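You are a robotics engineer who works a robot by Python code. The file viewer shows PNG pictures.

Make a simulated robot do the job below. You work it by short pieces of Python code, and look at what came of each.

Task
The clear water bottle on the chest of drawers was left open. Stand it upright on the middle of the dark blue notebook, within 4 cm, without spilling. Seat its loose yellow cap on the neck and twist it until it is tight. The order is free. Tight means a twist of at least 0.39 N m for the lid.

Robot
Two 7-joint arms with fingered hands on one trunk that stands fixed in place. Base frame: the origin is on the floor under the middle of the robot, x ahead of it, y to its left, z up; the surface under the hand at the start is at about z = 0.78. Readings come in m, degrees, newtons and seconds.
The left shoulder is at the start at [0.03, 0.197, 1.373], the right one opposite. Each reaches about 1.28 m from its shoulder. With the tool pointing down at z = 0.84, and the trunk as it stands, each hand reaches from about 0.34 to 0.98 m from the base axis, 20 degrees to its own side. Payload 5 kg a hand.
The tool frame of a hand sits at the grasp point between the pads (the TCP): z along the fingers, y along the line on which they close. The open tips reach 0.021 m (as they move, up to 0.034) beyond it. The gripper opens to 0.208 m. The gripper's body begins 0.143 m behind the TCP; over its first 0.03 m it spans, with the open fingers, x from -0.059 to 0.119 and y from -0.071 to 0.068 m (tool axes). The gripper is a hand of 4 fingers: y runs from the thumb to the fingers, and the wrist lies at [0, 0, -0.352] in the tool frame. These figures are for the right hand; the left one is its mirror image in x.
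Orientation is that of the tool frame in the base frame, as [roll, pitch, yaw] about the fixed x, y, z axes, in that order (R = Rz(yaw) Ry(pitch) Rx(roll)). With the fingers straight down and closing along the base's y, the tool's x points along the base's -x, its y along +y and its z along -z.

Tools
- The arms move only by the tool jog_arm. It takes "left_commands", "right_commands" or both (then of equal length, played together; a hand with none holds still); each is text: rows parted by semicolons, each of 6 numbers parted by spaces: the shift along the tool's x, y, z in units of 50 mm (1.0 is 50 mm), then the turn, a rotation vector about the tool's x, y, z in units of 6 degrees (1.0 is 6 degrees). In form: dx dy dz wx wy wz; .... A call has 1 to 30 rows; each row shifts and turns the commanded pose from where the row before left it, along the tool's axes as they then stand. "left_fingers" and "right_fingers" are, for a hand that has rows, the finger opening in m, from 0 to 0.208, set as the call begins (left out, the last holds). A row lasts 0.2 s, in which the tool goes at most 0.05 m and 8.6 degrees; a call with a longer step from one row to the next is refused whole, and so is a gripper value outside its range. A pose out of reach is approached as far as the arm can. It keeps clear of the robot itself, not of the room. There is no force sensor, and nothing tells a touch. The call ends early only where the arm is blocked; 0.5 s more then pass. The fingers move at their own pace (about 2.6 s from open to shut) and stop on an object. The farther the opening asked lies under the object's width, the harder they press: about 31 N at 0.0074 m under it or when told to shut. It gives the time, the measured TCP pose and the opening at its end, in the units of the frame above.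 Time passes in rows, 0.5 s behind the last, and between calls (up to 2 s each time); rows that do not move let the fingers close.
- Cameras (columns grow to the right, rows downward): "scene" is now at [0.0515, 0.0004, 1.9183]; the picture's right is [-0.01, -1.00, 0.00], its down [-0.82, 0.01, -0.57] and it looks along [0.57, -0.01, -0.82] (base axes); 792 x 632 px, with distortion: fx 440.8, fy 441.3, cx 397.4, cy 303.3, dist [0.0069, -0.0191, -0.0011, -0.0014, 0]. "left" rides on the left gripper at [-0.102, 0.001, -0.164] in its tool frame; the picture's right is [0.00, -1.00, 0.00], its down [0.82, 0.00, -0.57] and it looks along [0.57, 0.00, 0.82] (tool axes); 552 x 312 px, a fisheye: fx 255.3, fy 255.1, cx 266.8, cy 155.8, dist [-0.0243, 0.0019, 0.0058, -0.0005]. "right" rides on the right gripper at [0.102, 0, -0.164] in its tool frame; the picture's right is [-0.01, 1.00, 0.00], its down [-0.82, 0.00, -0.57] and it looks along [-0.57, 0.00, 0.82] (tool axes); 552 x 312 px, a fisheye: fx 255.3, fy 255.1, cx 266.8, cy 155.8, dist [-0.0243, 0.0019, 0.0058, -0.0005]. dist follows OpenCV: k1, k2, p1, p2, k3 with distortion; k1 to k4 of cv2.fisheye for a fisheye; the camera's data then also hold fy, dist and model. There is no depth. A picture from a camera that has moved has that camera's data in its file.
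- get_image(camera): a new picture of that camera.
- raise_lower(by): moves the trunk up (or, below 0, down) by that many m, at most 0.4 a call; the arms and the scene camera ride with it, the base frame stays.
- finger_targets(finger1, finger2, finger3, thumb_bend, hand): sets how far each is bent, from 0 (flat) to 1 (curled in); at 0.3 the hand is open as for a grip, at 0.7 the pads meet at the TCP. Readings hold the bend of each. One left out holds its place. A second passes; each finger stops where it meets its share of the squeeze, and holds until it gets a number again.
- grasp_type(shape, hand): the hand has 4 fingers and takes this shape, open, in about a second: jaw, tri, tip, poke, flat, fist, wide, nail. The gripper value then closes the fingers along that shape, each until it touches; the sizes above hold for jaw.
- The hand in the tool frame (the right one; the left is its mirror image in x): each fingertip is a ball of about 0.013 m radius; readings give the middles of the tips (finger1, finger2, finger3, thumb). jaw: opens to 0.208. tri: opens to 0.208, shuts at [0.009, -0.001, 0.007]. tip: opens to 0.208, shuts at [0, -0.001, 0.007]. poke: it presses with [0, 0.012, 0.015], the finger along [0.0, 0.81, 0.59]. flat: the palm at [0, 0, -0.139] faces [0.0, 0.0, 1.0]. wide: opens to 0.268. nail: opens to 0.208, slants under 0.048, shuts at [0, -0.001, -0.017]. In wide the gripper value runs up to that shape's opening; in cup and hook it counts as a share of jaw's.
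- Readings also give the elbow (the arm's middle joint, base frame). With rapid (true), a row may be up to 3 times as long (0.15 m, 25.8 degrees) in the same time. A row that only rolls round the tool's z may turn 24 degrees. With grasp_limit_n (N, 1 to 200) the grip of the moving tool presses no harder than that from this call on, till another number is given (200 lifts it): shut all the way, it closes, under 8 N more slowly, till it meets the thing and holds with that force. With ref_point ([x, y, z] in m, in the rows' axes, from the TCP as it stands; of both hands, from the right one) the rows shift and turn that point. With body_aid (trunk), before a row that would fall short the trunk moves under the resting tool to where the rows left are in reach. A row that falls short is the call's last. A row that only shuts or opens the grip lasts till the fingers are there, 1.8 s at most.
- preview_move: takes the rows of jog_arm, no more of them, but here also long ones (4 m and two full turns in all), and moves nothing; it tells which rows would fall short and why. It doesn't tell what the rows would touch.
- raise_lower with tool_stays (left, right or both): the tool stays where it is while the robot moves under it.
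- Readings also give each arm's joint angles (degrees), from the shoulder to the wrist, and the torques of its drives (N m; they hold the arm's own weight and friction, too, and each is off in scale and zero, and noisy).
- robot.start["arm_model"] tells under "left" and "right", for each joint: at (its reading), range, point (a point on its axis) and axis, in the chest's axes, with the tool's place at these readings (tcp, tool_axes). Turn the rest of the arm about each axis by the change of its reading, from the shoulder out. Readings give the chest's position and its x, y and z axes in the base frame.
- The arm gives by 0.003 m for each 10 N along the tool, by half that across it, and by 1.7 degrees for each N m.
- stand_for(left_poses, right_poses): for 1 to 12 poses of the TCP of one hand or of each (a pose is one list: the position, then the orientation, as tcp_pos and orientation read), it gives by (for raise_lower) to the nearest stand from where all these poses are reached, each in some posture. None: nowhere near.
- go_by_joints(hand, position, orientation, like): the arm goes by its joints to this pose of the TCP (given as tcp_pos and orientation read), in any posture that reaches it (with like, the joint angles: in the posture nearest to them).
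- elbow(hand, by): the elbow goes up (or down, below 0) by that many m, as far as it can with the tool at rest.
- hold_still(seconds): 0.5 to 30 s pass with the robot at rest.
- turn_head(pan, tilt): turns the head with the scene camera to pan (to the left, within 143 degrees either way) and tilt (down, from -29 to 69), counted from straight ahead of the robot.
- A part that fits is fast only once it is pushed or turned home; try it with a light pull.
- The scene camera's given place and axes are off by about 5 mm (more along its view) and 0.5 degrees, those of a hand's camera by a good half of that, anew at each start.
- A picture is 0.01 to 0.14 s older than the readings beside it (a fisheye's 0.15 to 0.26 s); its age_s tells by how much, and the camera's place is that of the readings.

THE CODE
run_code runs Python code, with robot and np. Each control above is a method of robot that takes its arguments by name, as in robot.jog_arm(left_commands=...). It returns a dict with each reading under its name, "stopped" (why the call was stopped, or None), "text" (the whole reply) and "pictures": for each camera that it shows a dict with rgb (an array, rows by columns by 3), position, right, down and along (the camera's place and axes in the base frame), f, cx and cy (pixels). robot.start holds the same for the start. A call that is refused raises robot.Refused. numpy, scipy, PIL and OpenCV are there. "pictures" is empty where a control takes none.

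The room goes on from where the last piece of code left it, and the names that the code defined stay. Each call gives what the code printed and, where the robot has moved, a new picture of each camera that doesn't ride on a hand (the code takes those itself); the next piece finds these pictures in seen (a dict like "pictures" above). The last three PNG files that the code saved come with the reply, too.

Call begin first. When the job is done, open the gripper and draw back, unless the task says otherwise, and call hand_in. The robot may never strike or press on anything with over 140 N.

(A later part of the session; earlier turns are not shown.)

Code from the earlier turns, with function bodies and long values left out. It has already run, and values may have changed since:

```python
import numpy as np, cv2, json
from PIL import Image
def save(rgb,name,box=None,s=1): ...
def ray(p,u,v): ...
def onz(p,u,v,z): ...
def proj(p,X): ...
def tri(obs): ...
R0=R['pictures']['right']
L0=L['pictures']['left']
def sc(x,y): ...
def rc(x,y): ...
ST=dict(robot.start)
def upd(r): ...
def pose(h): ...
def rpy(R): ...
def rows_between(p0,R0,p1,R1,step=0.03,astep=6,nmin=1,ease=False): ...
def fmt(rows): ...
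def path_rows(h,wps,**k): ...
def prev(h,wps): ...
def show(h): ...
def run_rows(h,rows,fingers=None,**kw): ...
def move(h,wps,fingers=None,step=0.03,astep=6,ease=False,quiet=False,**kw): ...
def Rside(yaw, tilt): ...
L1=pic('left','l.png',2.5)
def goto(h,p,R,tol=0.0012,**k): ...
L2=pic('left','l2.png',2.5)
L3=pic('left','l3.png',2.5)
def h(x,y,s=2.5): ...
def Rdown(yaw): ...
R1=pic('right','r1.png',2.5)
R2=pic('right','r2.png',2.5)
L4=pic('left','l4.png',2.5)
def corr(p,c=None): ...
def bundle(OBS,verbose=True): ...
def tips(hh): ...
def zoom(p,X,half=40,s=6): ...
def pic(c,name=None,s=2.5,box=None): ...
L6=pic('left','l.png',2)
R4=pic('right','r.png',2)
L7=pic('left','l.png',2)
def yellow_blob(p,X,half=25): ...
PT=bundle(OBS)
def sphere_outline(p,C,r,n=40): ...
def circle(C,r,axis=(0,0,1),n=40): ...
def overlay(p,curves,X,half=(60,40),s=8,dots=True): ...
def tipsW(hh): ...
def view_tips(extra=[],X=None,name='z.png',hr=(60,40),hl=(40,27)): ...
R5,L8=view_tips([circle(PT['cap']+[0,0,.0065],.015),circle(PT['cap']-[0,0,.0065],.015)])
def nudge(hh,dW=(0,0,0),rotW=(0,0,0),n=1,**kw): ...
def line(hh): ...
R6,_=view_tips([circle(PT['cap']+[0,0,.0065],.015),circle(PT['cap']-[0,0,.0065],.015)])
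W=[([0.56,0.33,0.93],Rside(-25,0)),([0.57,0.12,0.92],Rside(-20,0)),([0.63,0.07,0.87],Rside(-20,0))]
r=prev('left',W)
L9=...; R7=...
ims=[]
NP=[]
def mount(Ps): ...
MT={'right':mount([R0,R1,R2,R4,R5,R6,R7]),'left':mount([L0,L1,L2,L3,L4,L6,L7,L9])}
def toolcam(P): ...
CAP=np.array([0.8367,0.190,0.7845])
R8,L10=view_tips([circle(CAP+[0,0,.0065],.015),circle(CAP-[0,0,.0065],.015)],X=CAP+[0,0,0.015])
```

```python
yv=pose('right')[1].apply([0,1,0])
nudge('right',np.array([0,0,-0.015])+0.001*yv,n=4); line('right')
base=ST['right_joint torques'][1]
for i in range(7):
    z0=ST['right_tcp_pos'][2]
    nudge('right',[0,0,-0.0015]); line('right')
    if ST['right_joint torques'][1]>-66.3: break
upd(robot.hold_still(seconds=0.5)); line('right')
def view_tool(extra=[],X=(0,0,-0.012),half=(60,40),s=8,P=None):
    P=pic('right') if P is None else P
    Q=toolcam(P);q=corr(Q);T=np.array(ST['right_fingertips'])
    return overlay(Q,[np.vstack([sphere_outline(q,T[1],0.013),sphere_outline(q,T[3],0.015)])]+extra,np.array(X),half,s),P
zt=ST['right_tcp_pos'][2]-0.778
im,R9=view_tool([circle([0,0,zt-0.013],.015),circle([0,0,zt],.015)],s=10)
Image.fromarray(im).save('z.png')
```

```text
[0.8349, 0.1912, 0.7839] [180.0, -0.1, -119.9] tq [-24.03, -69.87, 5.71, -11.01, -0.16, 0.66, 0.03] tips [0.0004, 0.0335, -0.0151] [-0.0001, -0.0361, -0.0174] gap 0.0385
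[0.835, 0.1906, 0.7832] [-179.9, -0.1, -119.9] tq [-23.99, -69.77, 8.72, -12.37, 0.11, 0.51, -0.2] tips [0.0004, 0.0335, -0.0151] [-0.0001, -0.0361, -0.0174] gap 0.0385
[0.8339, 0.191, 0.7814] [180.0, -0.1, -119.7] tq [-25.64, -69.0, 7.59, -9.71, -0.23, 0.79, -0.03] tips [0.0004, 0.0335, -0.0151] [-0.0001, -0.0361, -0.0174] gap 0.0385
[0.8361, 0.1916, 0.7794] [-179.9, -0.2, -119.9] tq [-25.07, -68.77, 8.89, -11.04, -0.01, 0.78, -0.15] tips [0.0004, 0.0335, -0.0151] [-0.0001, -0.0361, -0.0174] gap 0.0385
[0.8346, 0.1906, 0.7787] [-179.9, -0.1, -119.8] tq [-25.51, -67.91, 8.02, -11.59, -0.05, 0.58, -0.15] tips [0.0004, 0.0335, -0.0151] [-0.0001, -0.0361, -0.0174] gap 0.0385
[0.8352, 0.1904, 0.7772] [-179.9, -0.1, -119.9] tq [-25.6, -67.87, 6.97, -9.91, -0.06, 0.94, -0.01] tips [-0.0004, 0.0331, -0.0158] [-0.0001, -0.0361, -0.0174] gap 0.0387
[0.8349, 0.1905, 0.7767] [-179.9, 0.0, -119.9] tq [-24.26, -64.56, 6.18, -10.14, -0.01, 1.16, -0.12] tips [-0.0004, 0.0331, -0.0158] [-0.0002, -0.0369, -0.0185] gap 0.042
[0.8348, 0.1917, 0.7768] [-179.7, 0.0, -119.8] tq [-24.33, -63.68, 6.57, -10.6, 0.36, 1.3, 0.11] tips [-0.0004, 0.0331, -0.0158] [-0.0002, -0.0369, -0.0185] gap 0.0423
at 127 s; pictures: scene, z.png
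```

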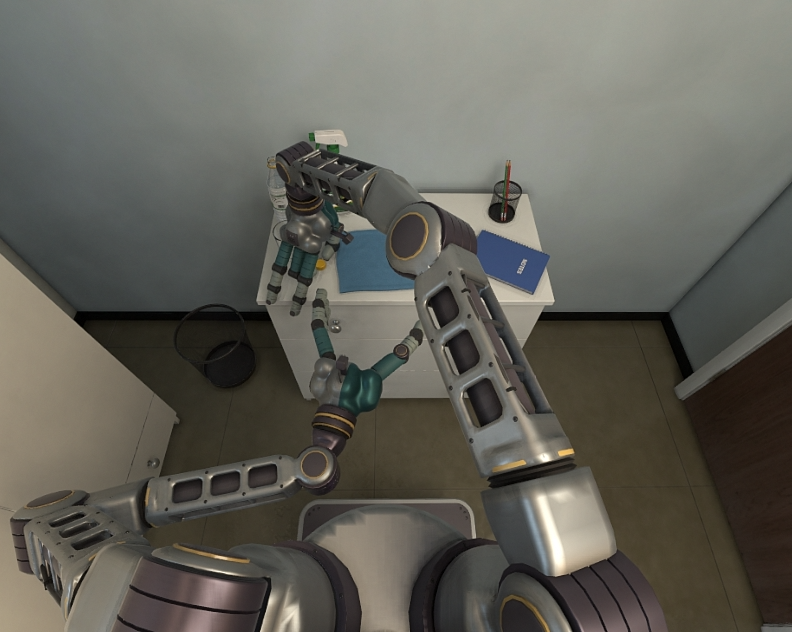

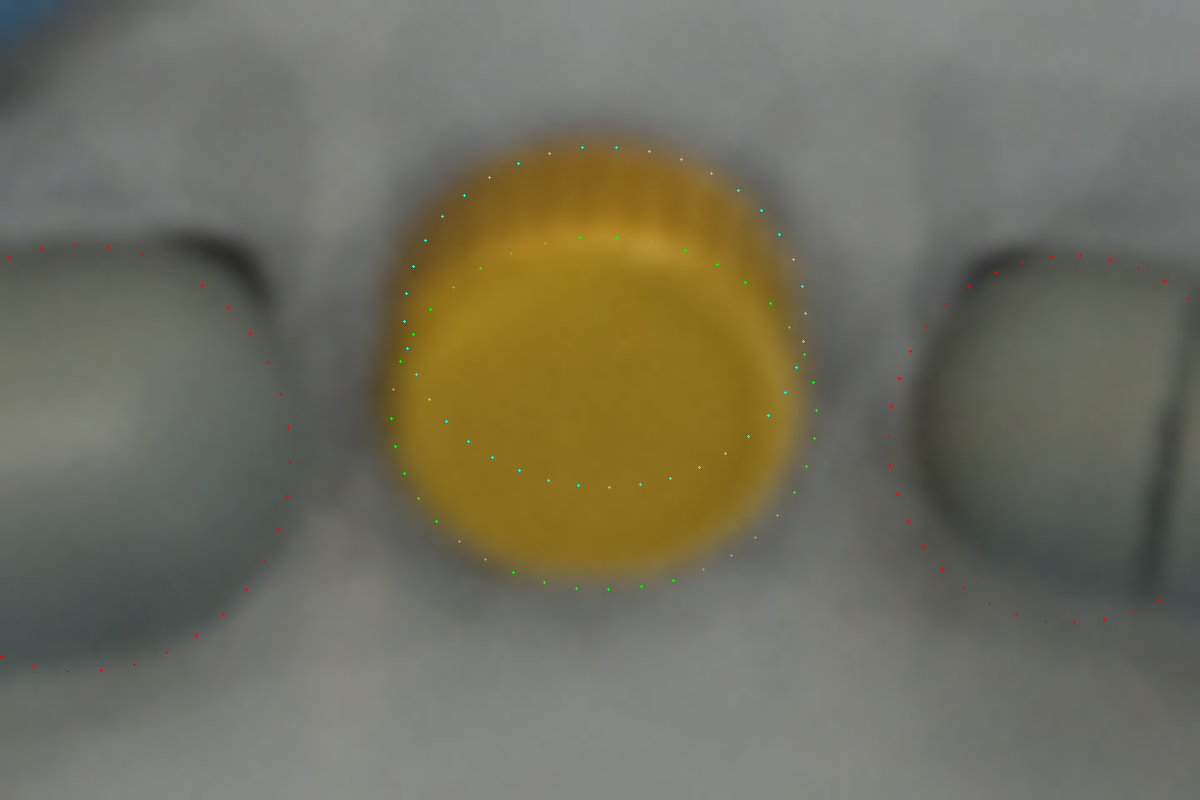

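```python
nudge('right',[0,0,0.001]); line('right')
upd(robot.jog_arm(right_commands='0 0 0 0 0 0',right_fingers=0.0,grasp_limit_n=6)); line('right')
upd(robot.hold_still(seconds=1.0)); line('right')
im1,_=view_tool([circle([0,0,zt-0.013],.015),circle([0,0,zt],.015)],s=8)
nudge('right',[0,0,0.006],n=3); line('right')
upd(robot.hold_still(seconds=0.5))
im2,_=view_tool([circle([0,0,zt-0.013],.015),circle([0,0,zt],.015)],s=8)
Image.fromarray(np.hstack([im1,im2])).save('z.png')
```

```text
[0.8352, 0.1915, 0.7773] [-179.8, -0.1, -119.8] tq [-23.52, -65.87, 7.32, -10.27, 0.18, 0.45, 0.01] tips [0.0004, 0.034, -0.0162] [-0.0002, -0.0369, -0.0185] gap 0.0419
[0.8351, 0.1919, 0.7771] [-179.9, 0.0, -119.8] tq [-26.38, -66.9, 6.55, -11.11, 0.07, 0.57, -0.21] tips [0.0002, 0.0259, -0.0157] [-0.0001, -0.0311, -0.0178] gap 0.0309
[0.8342, 0.1916, 0.7773] [179.2, 0.2, -119.8] tq [-21.78, -67.83, 6.12, -10.3, -0.78, 0.56, -0.2] tips [-0.0004, 0.0251, -0.0167] [0.0002, -0.0304, -0.0177] gap 0.0269
[0.8324, 0.1923, 0.7826] [178.9, 0.2, -119.7] tq [-22.7, -67.15, 6.91, -12.66, -1.08, 0.1, 0.07] tips [-0.0004, 0.0251, -0.0167] [0.0002, -0.0304, -0.0177] gap 0.027
at 131 s; pictures: scene, z.png
```

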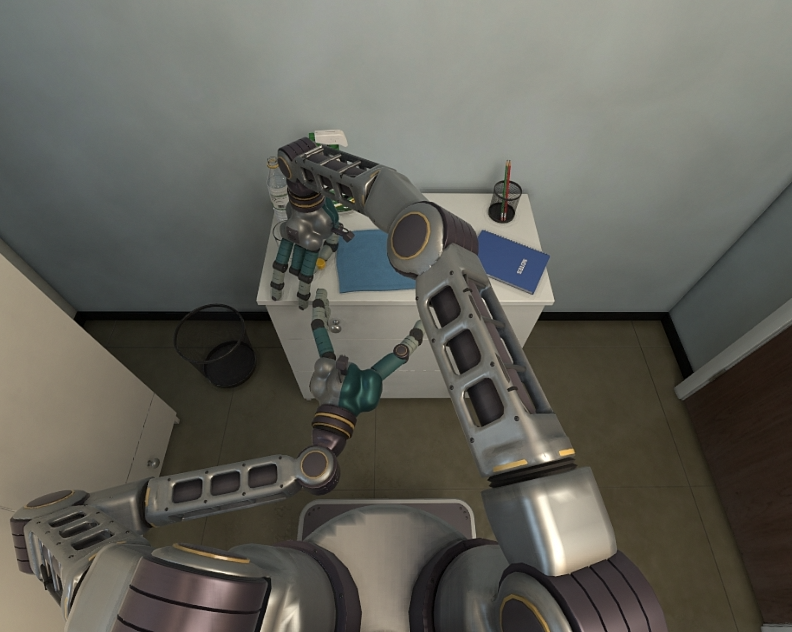

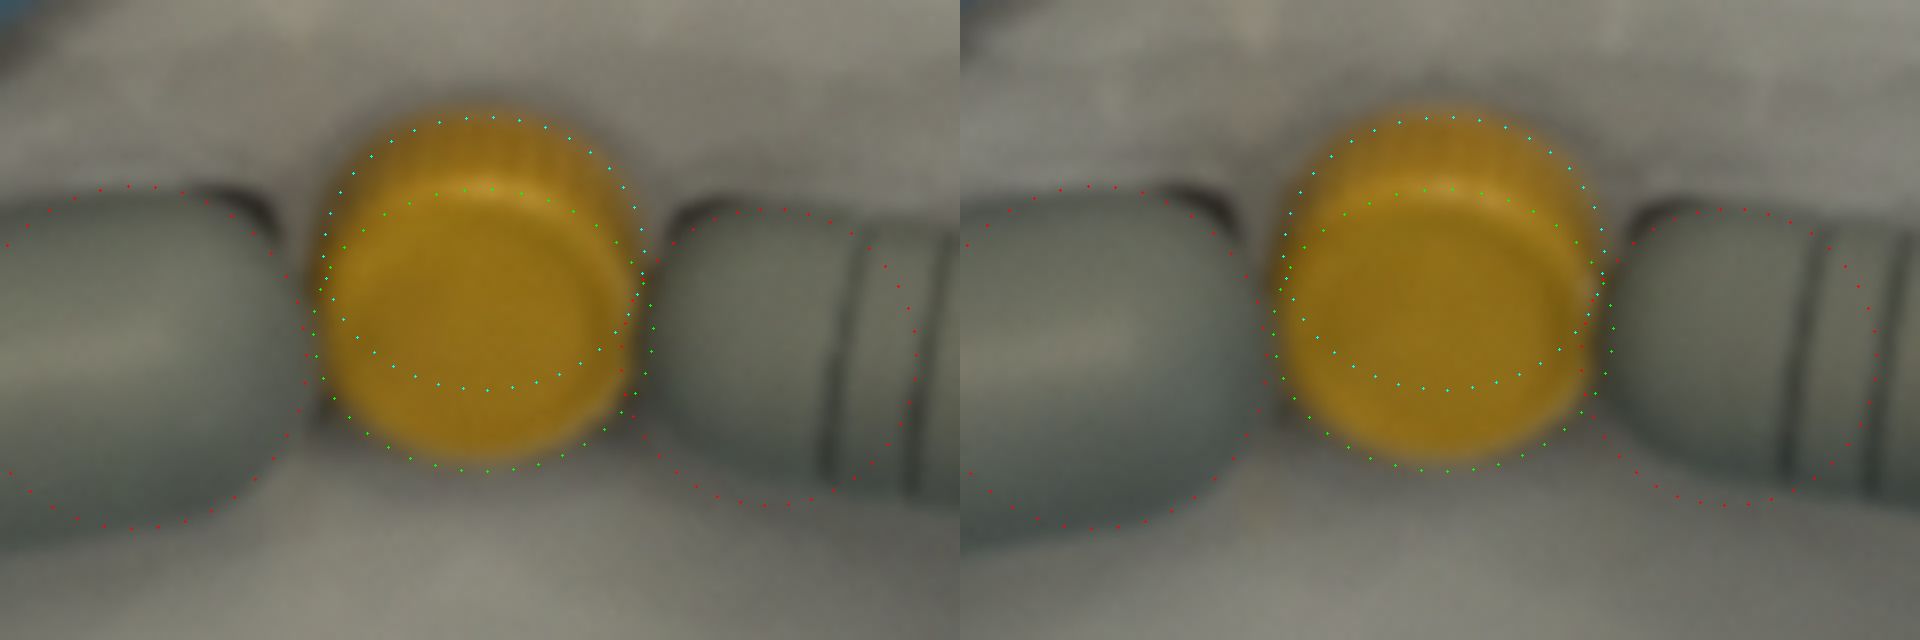

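```python
print(tips('right')); print(tipsW('right')); show('right')
a=pic('right','r.png',2); b=pic('left','l.png',2); s_=pic('scene','s.png',5,(240,190,400,330))
```

```text
([[0.0364, 0.1258, 0.0056], [-0.0004, 0.0251, -0.0167], [-0.0364, 0.142, -0.0036], [0.0002, -0.0304, -0.0177]], [0.25, 0.71, 0.15, 0.55], 0.027)
[[0.7051 0.2231 0.7795]
 [0.8112 0.2049 0.7998]
 [0.7273 0.2942 0.7893]
 [0.8591 0.1768 0.7997]]
right [0.8325, 0.1923, 0.7826] [178.8, 0.2, -119.7] gap 0.027 q [-14.2, 85.1, 25.7, 40.2, -46.7, 71.2, -109.9] tq [-22.8, -64.79, 6.49, -12.23, -1.07, 0.19, 0.02] elbow [0.4915, -0.069, 1.2557] chest [0.0048, 0.0027, 1.2058]
at 131 s; pictures: r.png, l.png, s.png
```

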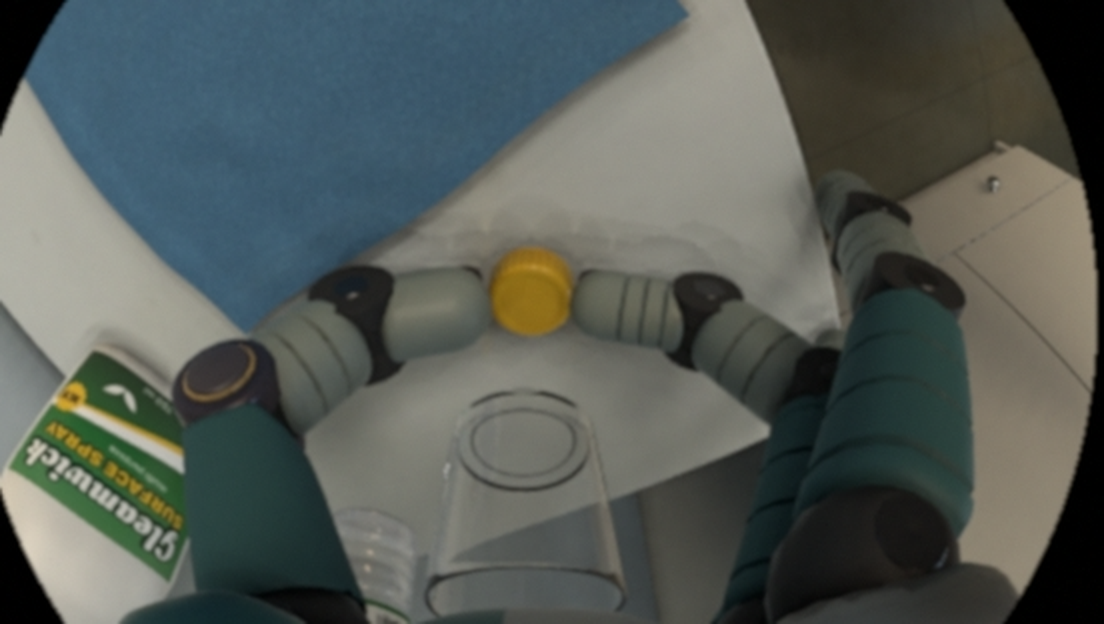

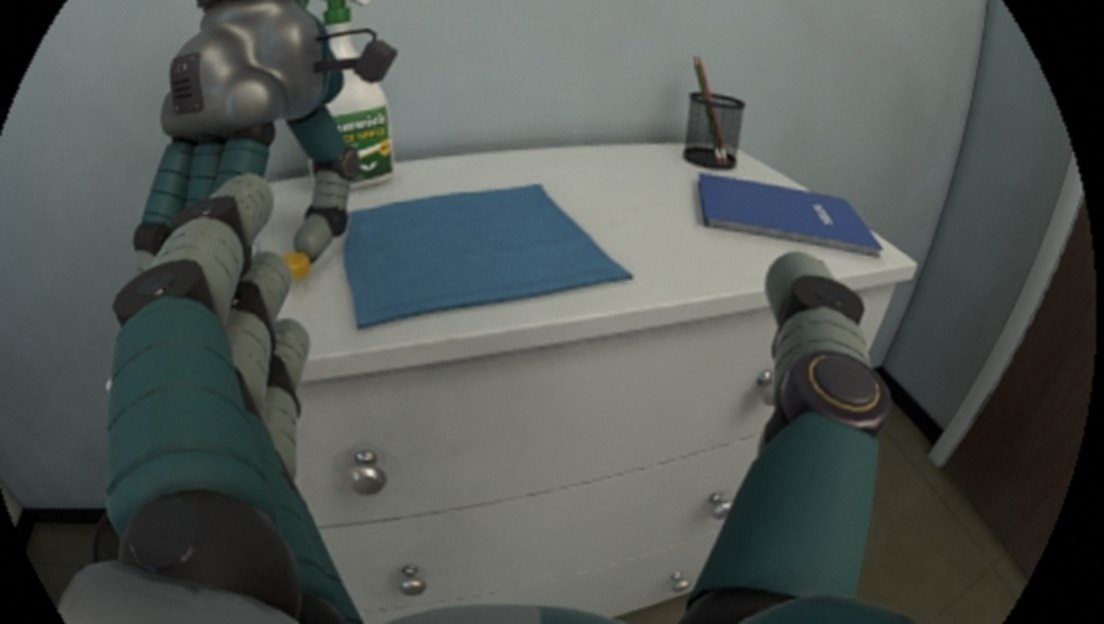

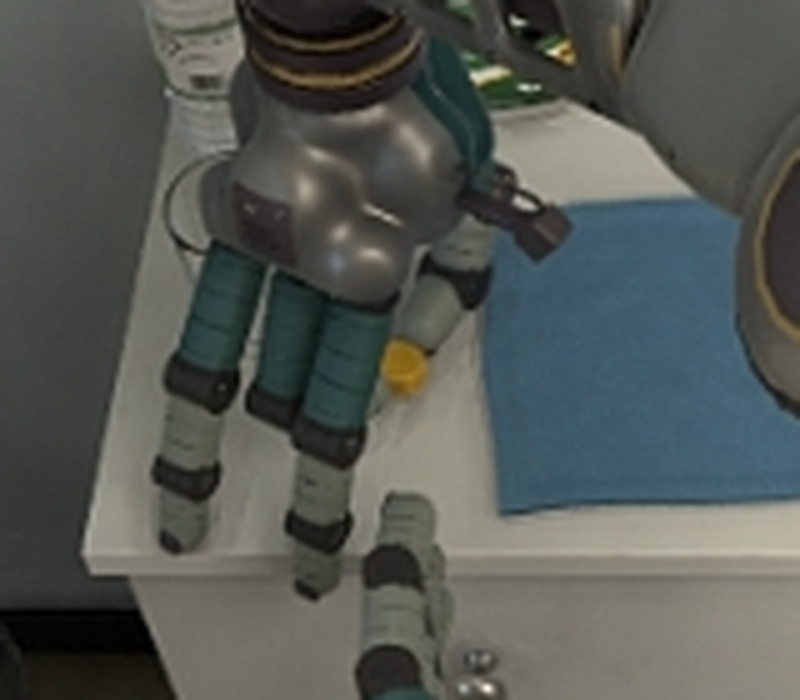

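```python
nudge('right',[0,0,0.016],n=4); line('right'); print(tips('right'))
xv=pose('right')[1].apply([1,0,0]); xv[2]=0
nudge('right',np.array([0,0,0.016])+0.015*np.array([0,-1,0]),n=4); line('right'); print(tips('right'))
upd(robot.hold_still(seconds=1.0)); print(tips('right'))
im2,a=view_tool([circle([0,0,zt-0.013],.015),circle([0,0,zt],.015)],s=8)
Image.fromarray(im2).save('z.png'); save(a['rgb'],'r.png',None,2); b=pic('left','l.png',2)
```

```text
[0.8344, 0.1915, 0.7986] [-179.9, -0.1, -119.8] tq [-24.55, -69.43, 7.94, -11.25, -0.21, 0.6, 0.05] tips [-0.0004, 0.0251, -0.0167] [0.0002, -0.0304, -0.0177] gap 0.0263
([[0.0376, 0.1248, 0.0063], [-0.0004, 0.0251, -0.0167], [-0.0366, 0.1245, 0.0053], [0.0002, -0.0304, -0.0177]], [0.25, 0.71, 0.25, 0.55], 0.0263)
[0.8346, 0.1767, 0.8138] [-179.9, 0.0, -119.8] tq [-25.69, -67.67, 8.63, -11.11, 0.01, 0.7, -0.01] tips [-0.0004, 0.0251, -0.0167] [0.0002, -0.0304, -0.0177] gap 0.0263
([[0.0376, 0.1248, 0.0063], [-0.0004, 0.0251, -0.0167], [-0.0366, 0.1245, 0.0053], [0.0002, -0.0304, -0.0177]], [0.25, 0.71, 0.25, 0.55], 0.0263)
([[0.0376, 0.1248, 0.0063], [-0.0004, 0.0251, -0.0167], [-0.0366, 0.1245, 0.0053], [0.0002, -0.0304, -0.0177]], [0.25, 0.71, 0.25, 0.55], 0.0263)
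at 135 s; pictures: scene, z.png, r.png, l.png
```

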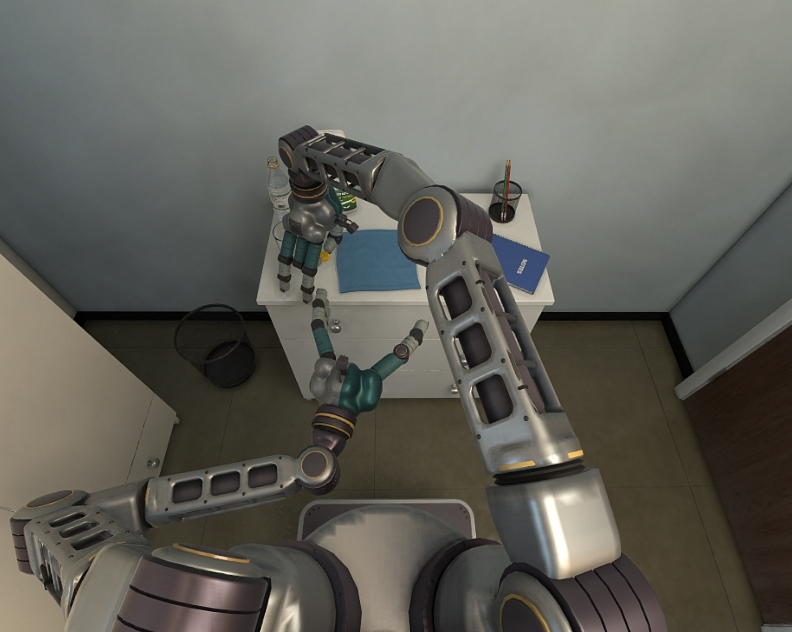

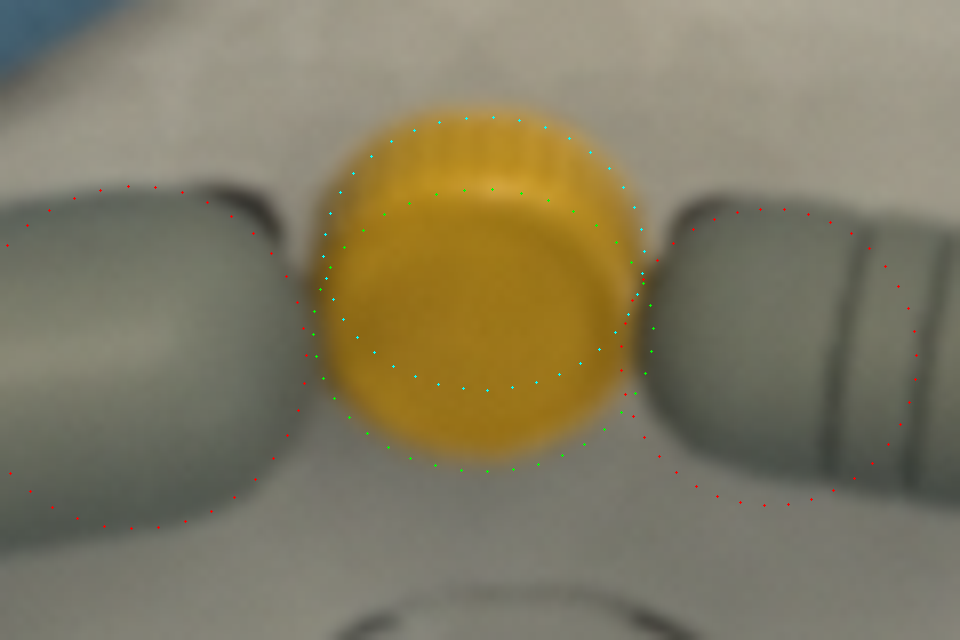

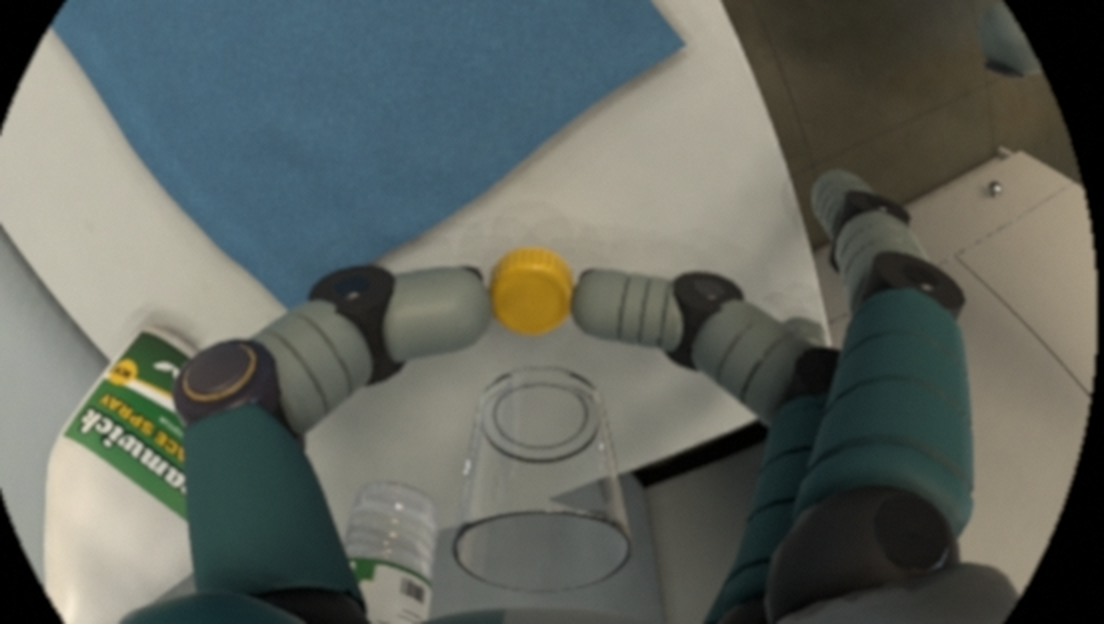

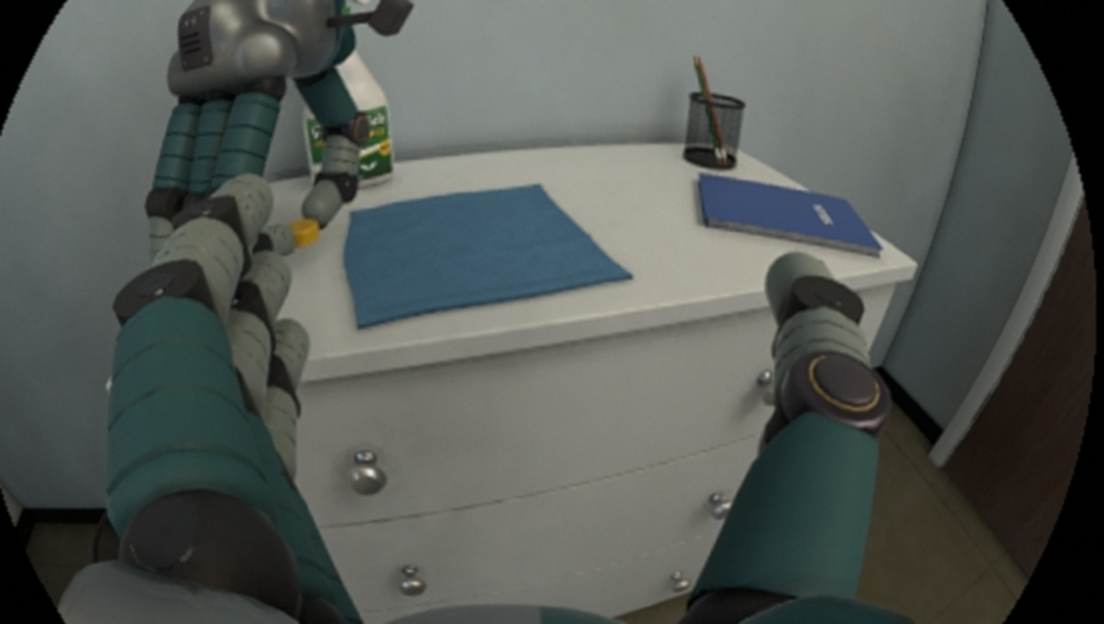

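```python
move('right',[([0.835,0.15,0.90],Rdown(240)),([0.82,0.08,0.97],Rdown(215))],step=0.02,astep=5)
goto('right',[0.80,0.05,0.96],Rdown(165),step=0.02,astep=5)
goto('left',[0.70,0.077,0.895],Rside(-15,-10))
upd(robot.hold_still(seconds=0.7))
b=pic('left');T=tipsW('right');q=corr(b);LC1=b;LC1_r=pose('right')
def capW(off=(0.001,-0.0003,0)):
    p0,Rr=pose('right'); o=np.array(off)
    return [p0+Rr.apply(circle(o+[0,0,zt-0.013],.015)),p0+Rr.apply(circle(o+[0,0,zt],.015))]
im=overlay(b,[np.vstack([sphere_outline(q,T[1],0.013),sphere_outline(q,T[3],0.015)])]+capW(),(T[1]+T[3])/2,half=(50,25),s=12)
im2,a=view_tool([circle([0,0,zt-0.013],.015),circle([0,0,zt],.015)],s=10,half=(60,30))
Image.fromarray(np.vstack([im,im2])).save('z.png')
```

```text
right [0.822, 0.0795, 0.9693] [179.6, 0.0, -145.2] gap 0.0263 q [-9.8, 62.2, 23.6, 59.3, -40.8, 74.3, -85.8] tq [-24.9, -66.11, 9.75, -12.61, 0.07, 0.73, -0.21] elbow [0.4614, -0.1754, 1.4158] chest [0.0037, 0.0008, 1.2034]
right [0.7995, 0.0506, 0.9593] [-179.6, 0.1, 164.8] gap 0.0263 q [-11.7, 57.1, 14.6, 67.9, -34.2, 67.7, -37.8] tq [-23.2, -61.82, 8.33, -14.02, 0.03, 0.45, -0.14] elbow [0.4452, -0.1827, 1.4513] chest [0.0044, 0.0012, 1.2069]
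left [0.7025, 0.0762, 0.895] [1.9, 79.9, -13.3] gap 0.2078 q [75.7, 103.8, 44.2, 125.1, -67.8, -55.0, 16.1] tq [-10.68, -22.02, 19.93, 20.07, -4.45, -1.58, 0.26] elbow [0.1708, 0.5578, 0.9236] chest [0.0047, 0.0011, 1.2072]
at 145 s; pictures: scene, z.png
```

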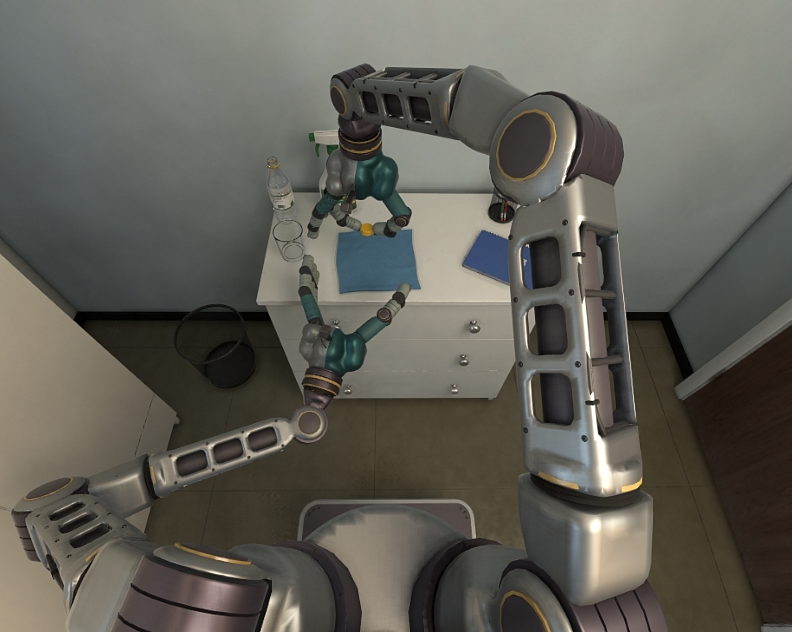

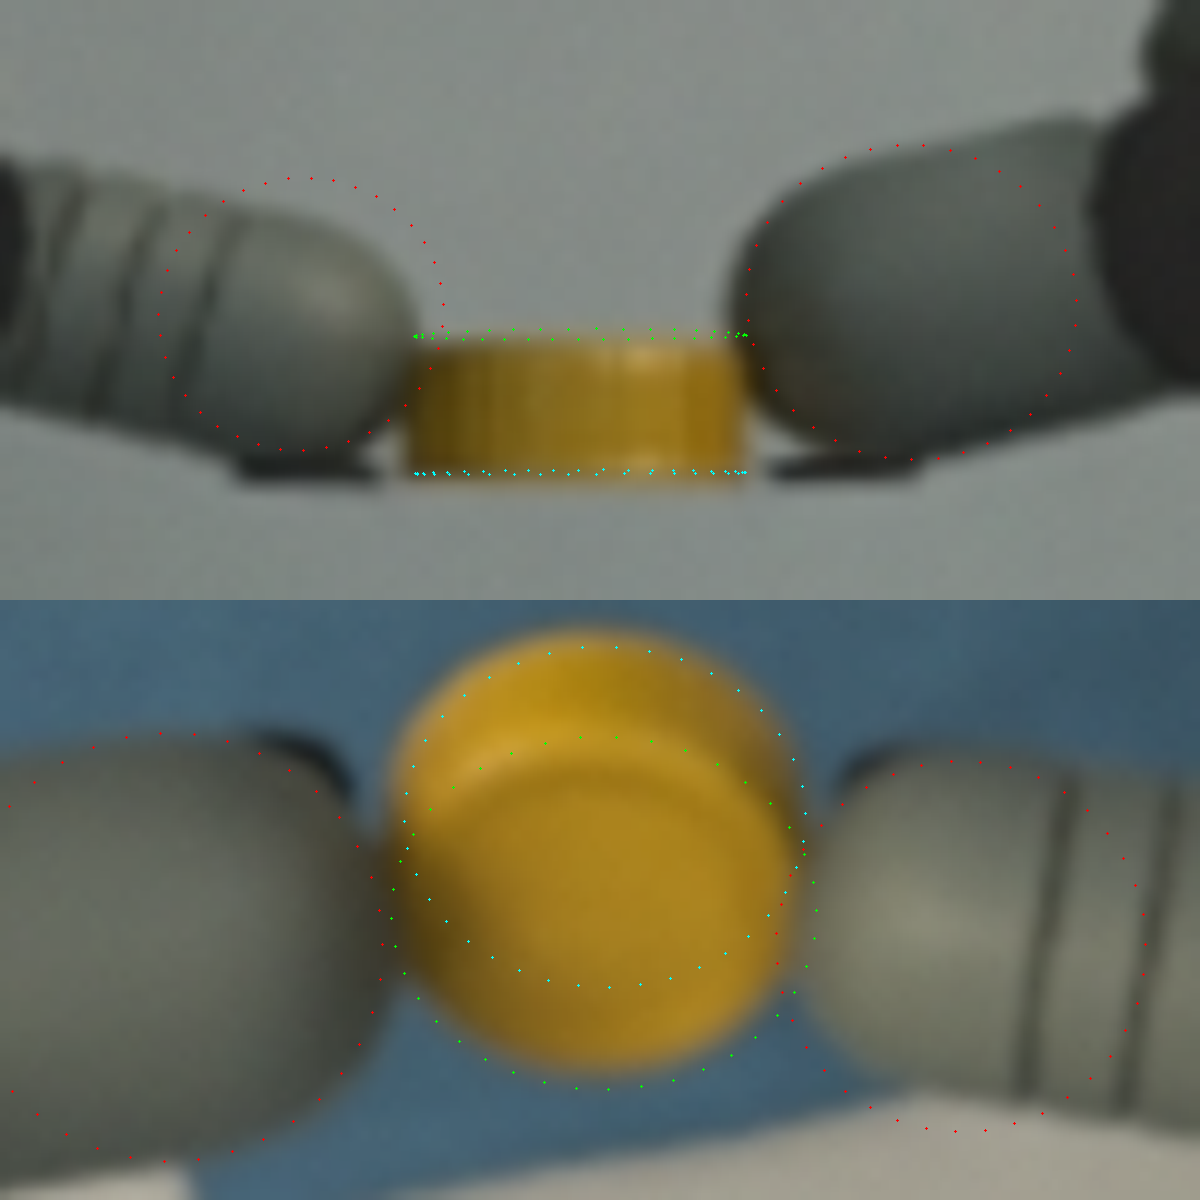

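```python
goto('left',[0.62,0.12,0.93],Rside(-15,0))
goto('right',[0.79,-0.36,1.13],Rdown(200),step=0.025,astep=5)
move('left',[([0.64,0.30,0.98],Rside(-25,5)),([0.78,0.44,0.98],Rside(-35,8))])
goto('left',[0.85,0.44,0.96],Rside(-38,8))
upd(robot.hold_still(seconds=0.7))
LB1=pic('left','l.png',2)
B=np.array([1.0224,0.3077,0.0])
def rings(B,zs,r): return np.vstack([circle(B+[0,0,z],r) for z in zs])
ims=[overlay(P,[rings(B,[0.778,0.85,0.92],0.03),rings(B,[0.9895],0.0125),rings(B,[0.815,0.885],0.03)],B+[0,0,0.89],half=(45,100),s=5) for P in (LB1,L3,L7)]
Image.fromarray(np.hstack(ims)).save('z.png')
```

```text
left [0.6194, 0.12, 0.9285] [-20.2, 89.9, -35.2] gap 0.2078 q [82.4, 92.2, 42.5, 143.8, -52.0, -58.4, 5.7] tq [-8.67, -22.87, 17.39, 19.73, -4.86, -0.56, 0.33] elbow [0.1225, 0.6173, 1.0004] chest [0.0044, 0.0013, 1.2071]
right [0.7903, -0.3603, 1.1326] [-179.8, -0.1, -159.9] gap 0.0263 q [16.6, 37.3, 22.2, 65.3, -33.8, 81.6, -103.0] tq [-19.34, -60.52, 8.28, -13.79, 0.06, 0.51, -0.16] elbow [0.3439, -0.3907, 1.5153] chest [0.0038, 0.0001, 1.206]
left [0.7828, 0.4396, 0.9773] [-180.0, 81.8, 144.9] gap 0.2078 q [92.3, 99.2, 97.1, 98.9, -55.6, 37.4, 27.6] tq [-10.98, -37.41, 26.45, 14.24, 2.38, -2.28, 0.24] elbow [0.0556, 0.6189, 0.9779] chest [0.0046, 0.0018, 1.206]
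left [0.8496, 0.4388, 0.9594] [179.4, 82.2, 141.6] gap 0.2078 q [82.9, 100.8, 99.1, 85.9, -52.6, 42.3, 20.8] tq [-12.56, -42.75, 26.35, 15.83, 3.08, -1.93, 0.38] elbow [0.1302, 0.6025, 0.9713] chest [0.0053, -0.0011, 1.2055]
at 160 s; pictures: scene, l.png, z.png
```

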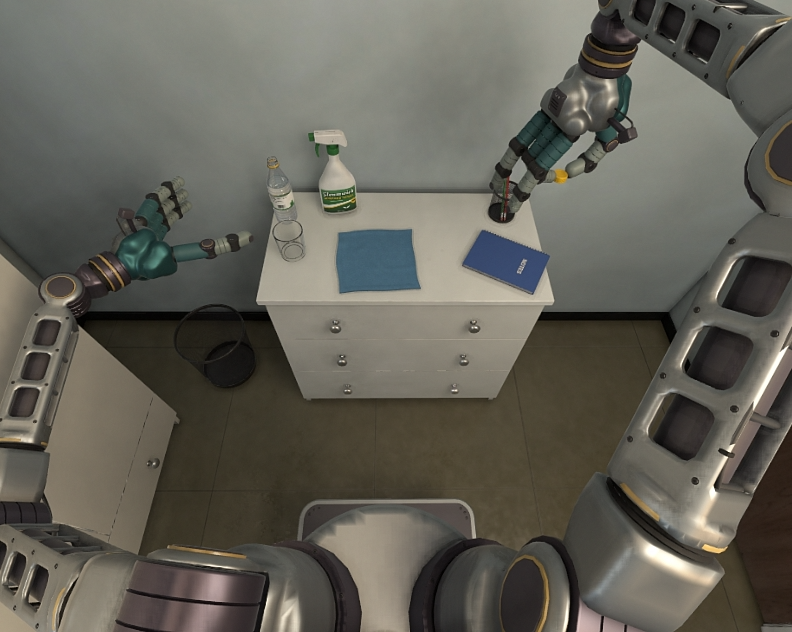

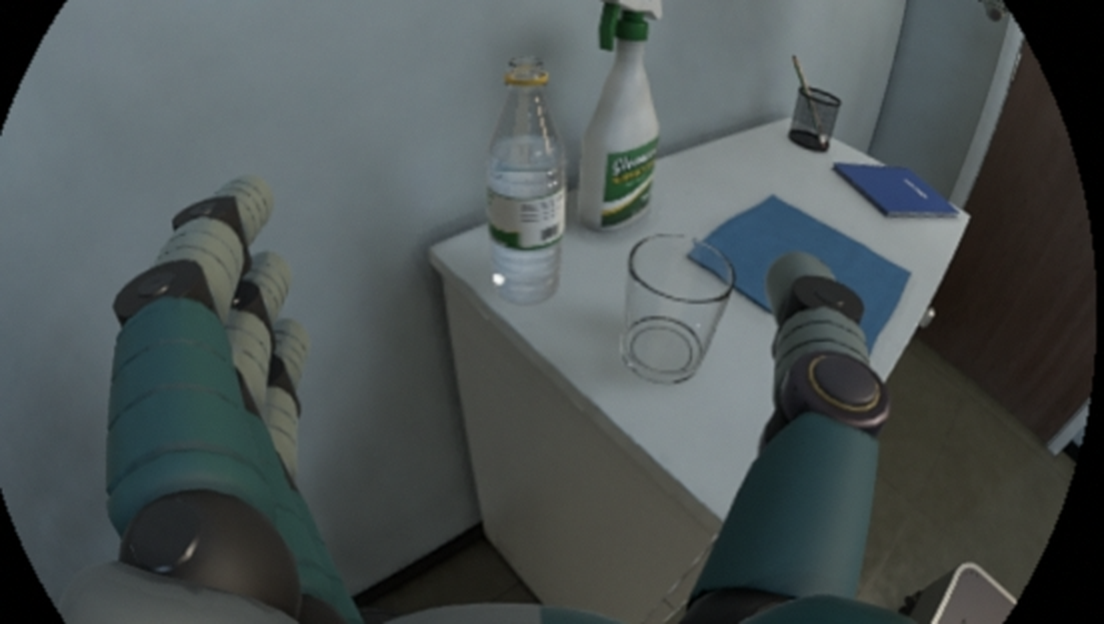

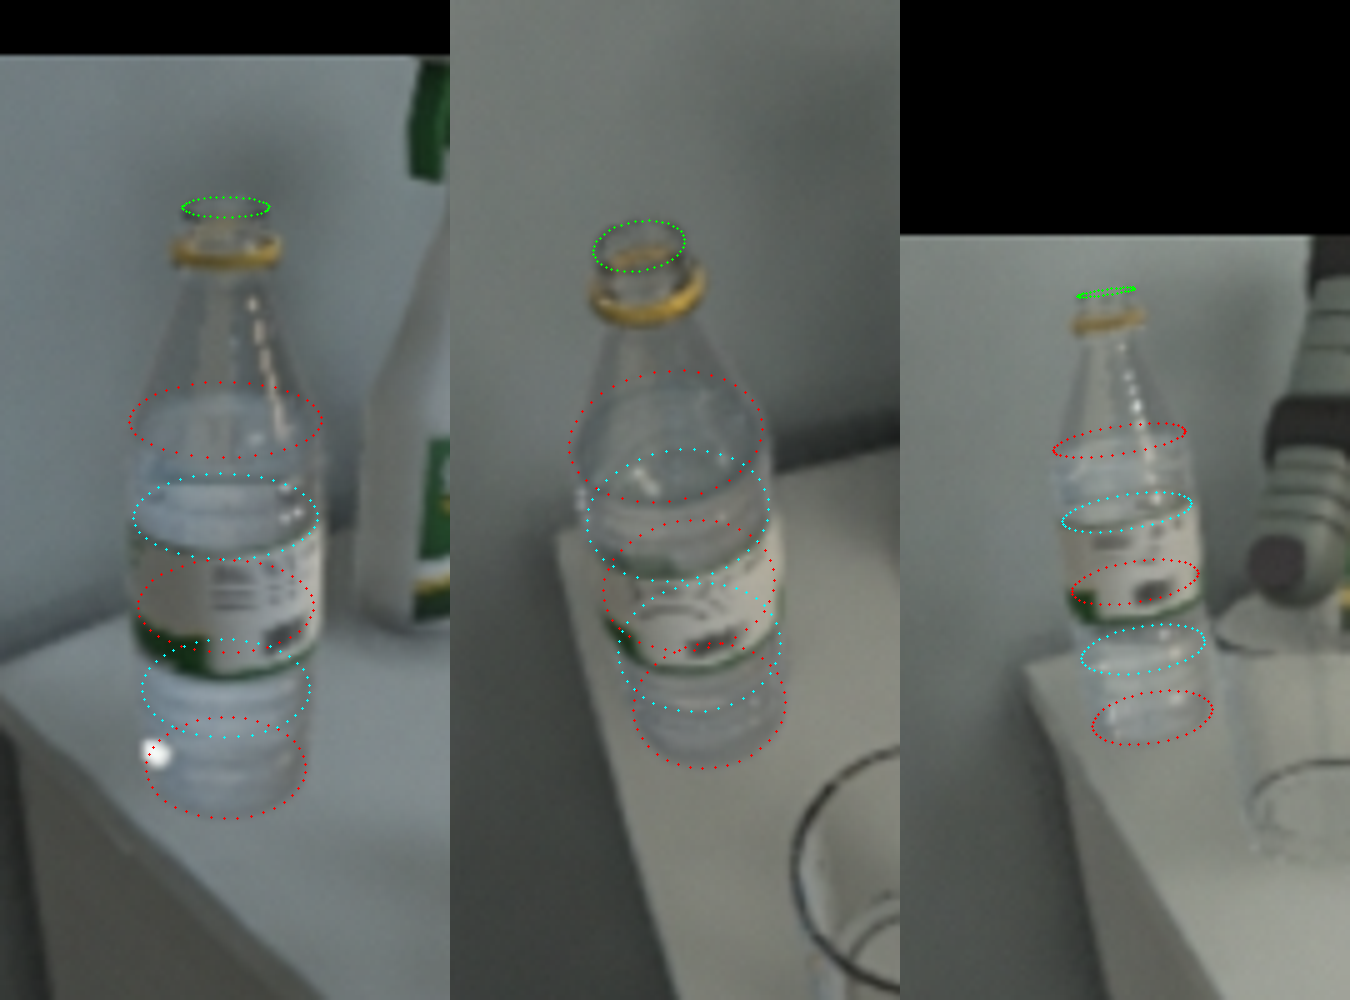

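```python
RG=Rside(-42,5); zG=RG.apply([0,0,1]); yG=RG.apply([0,1,0]); zh=zG*[1,1,0]; zh/=np.linalg.norm(zh)
B=np.array([1.0226,0.3075,0])
G=B+[0,0,0.899]-0.005*zh+0.001*yG
print(G)
prev('left',[(G-0.16*zh+[0,0,0.03],RG),(G-0.07*zh,RG),(G,RG),(G+[0,0,0.06],RG)])
goto('left',G-0.17*zh+[0,0,0.03],RG,fingers=0.105,step=0.02)
upd(robot.hold_still(seconds=1.0)); print(tips('left'))
goto('left',G-0.08*zh+[0,0,0.005],RG,step=0.015)
upd(robot.hold_still(seconds=0.7))
LB2=pic('left','l.png',2); T=tipsW('left'); q=corr(LB2)
im=overlay(LB2,[rings(B,[0.84,0.885],0.0325),rings(B,[0.9895],0.0125),np.vstack([sphere_outline(q,T[i],0.013 if i<3 else 0.015) for i in range(4)])],B+[0,0,0.88],half=(130,110),s=4)
Image.fromarray(im).save('z.png')
s_=pic('scene','s.png',5,(170,130,370,310))
```

```text
[1.0196 0.3116 0.899 ]
every row is in reach
left fingertips at the last pose, as now bent (base frame): [[1.106, 0.394, 0.995], [1.104, 0.396, 0.958], [1.101, 0.398, 0.922], [0.946, 0.22, 0.959]]
left [0.893, 0.4245, 0.9288] [-178.0, 85.0, 140.2] gap 0.1532 q [74.7, 104.7, 102.6, 72.5, -48.7, 49.9, 10.8] tq [-14.87, -46.06, 23.3, 17.71, 3.54, -0.99, 0.28] elbow [0.1936, 0.5675, 0.9526] chest [0.0054, 0.0006, 1.206]
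([[-0.037, 0.0644, 0.0076], [-0.0005, 0.0643, 0.0076], [0.0367, 0.0644, 0.0077], [-0.0003, -0.0678, 0.0061]], [0.5, 0.5, 0.5, 0.5], 0.1036)
left [0.9593, 0.3658, 0.9045] [-178.8, 85.3, 139.3] gap 0.1042 q [66.1, 106.8, 102.5, 65.3, -49.1, 46.8, 7.7] tq [-17.15, -47.36, 22.18, 18.53, 3.46, -0.7, 0.35] elbow [0.2569, 0.5335, 0.9445] chest [0.0056, 0.0017, 1.2049]
at 167 s; pictures: scene, l.png, z.png, s.png
```

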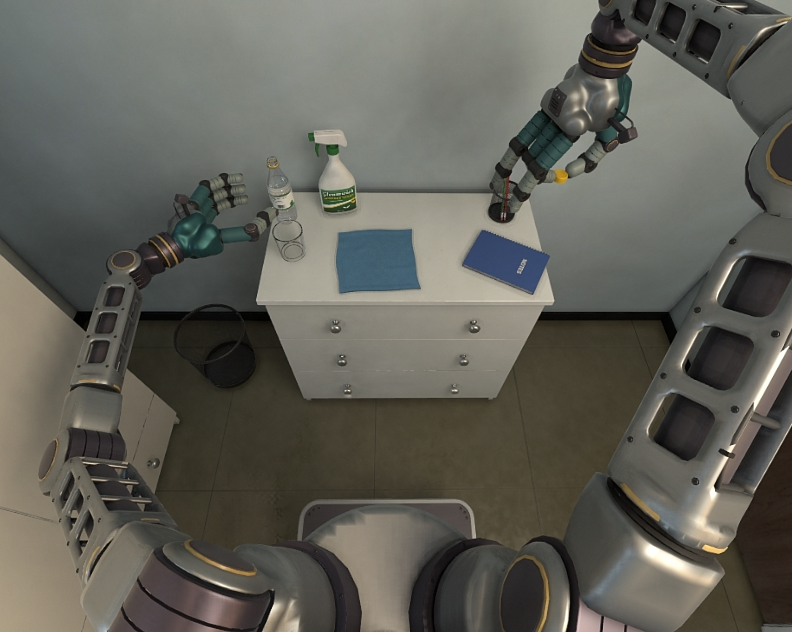

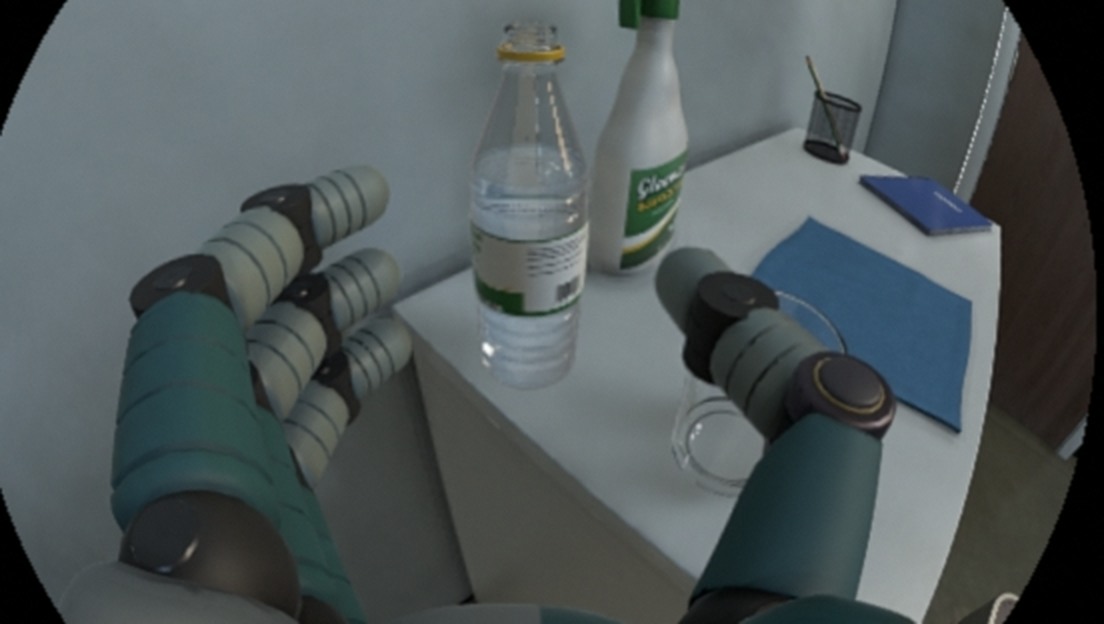

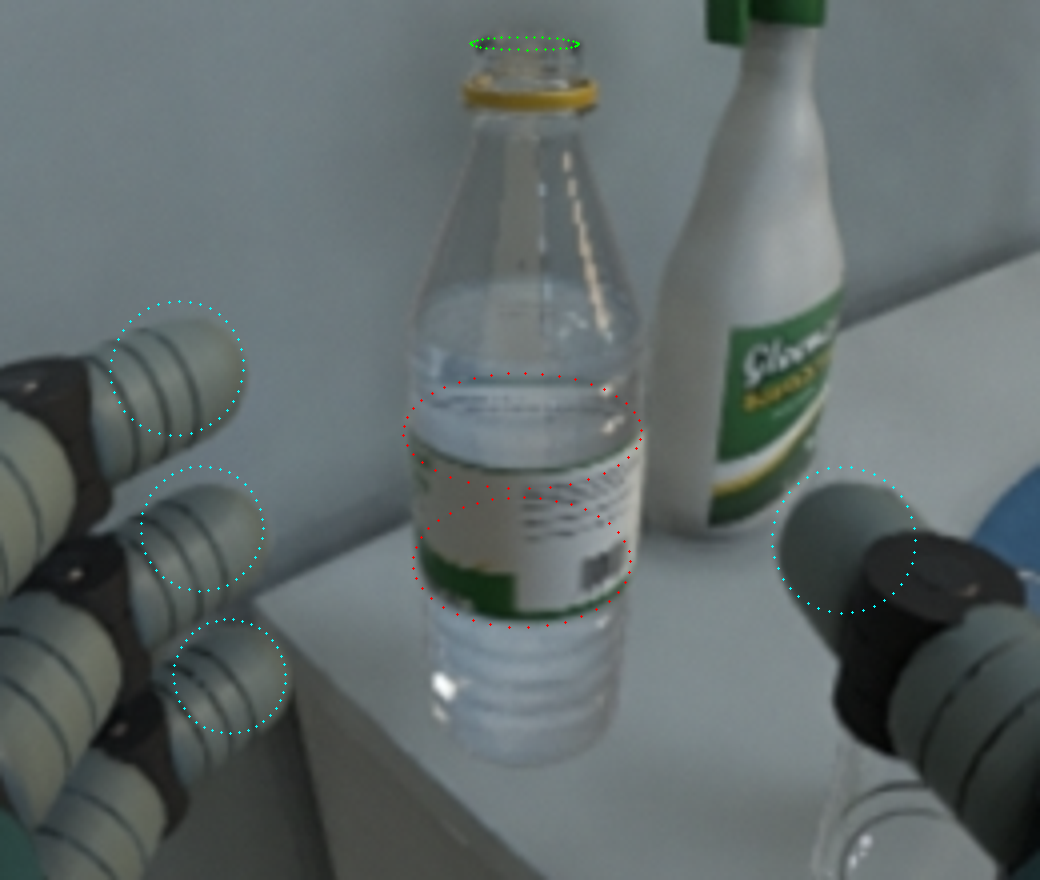

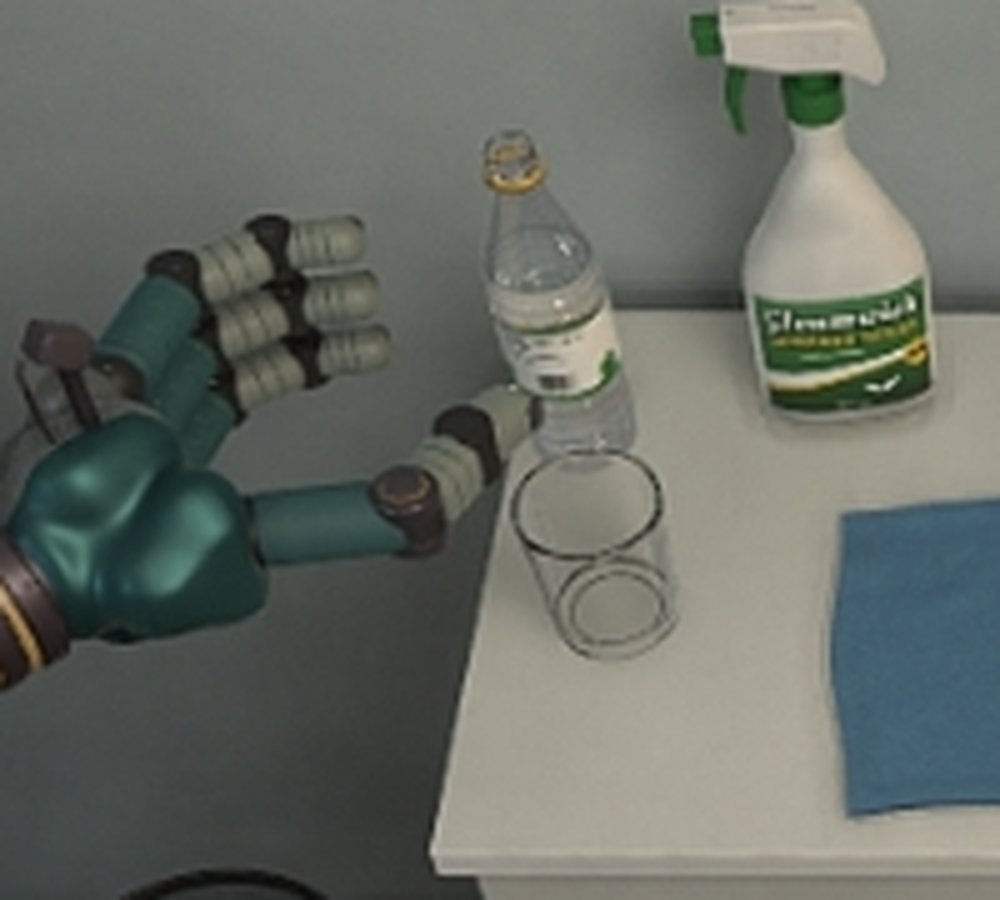

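```python
goto('left',G,RG,step=0.012)
upd(robot.hold_still(seconds=0.7)); show('left')
LB3=pic('left','l.png',2); T=tipsW('left'); q=corr(LB3)
im=overlay(LB3,[rings(B,[0.84,0.885],0.0325),rings(B,[0.9895],0.0125),np.vstack([sphere_outline(q,T[i],0.013 if i<3 else 0.015) for i in range(4)])],B+[0,0,0.905],half=(130,135),s=4)
Image.fromarray(im).save('z.png')
s_=pic('scene','s.png',5,(170,130,370,310))
```

```text
left [1.0188, 0.3125, 0.8989] [-178.2, 84.6, 139.9] gap 0.1044 q [57.5, 106.7, 102.7, 57.7, -49.0, 44.6, 6.3] tq [-19.42, -50.52, 21.55, 18.78, 3.24, -0.45, 0.27] elbow [0.3138, 0.4982, 0.9626] chest [0.0056, 0.0015, 1.205]
left [1.0192, 0.312, 0.8986] [-178.5, 84.6, 139.5] gap 0.1044 q [57.4, 106.7, 102.7, 57.6, -49.0, 44.7, 6.1] tq [-19.24, -49.91, 21.36, 19.23, 3.3, -0.64, 0.35] elbow [0.313, 0.4935, 0.963] chest [0.0058, 0.0014, 1.2049]
at 170 s; pictures: scene, l.png, z.png, s.png
```

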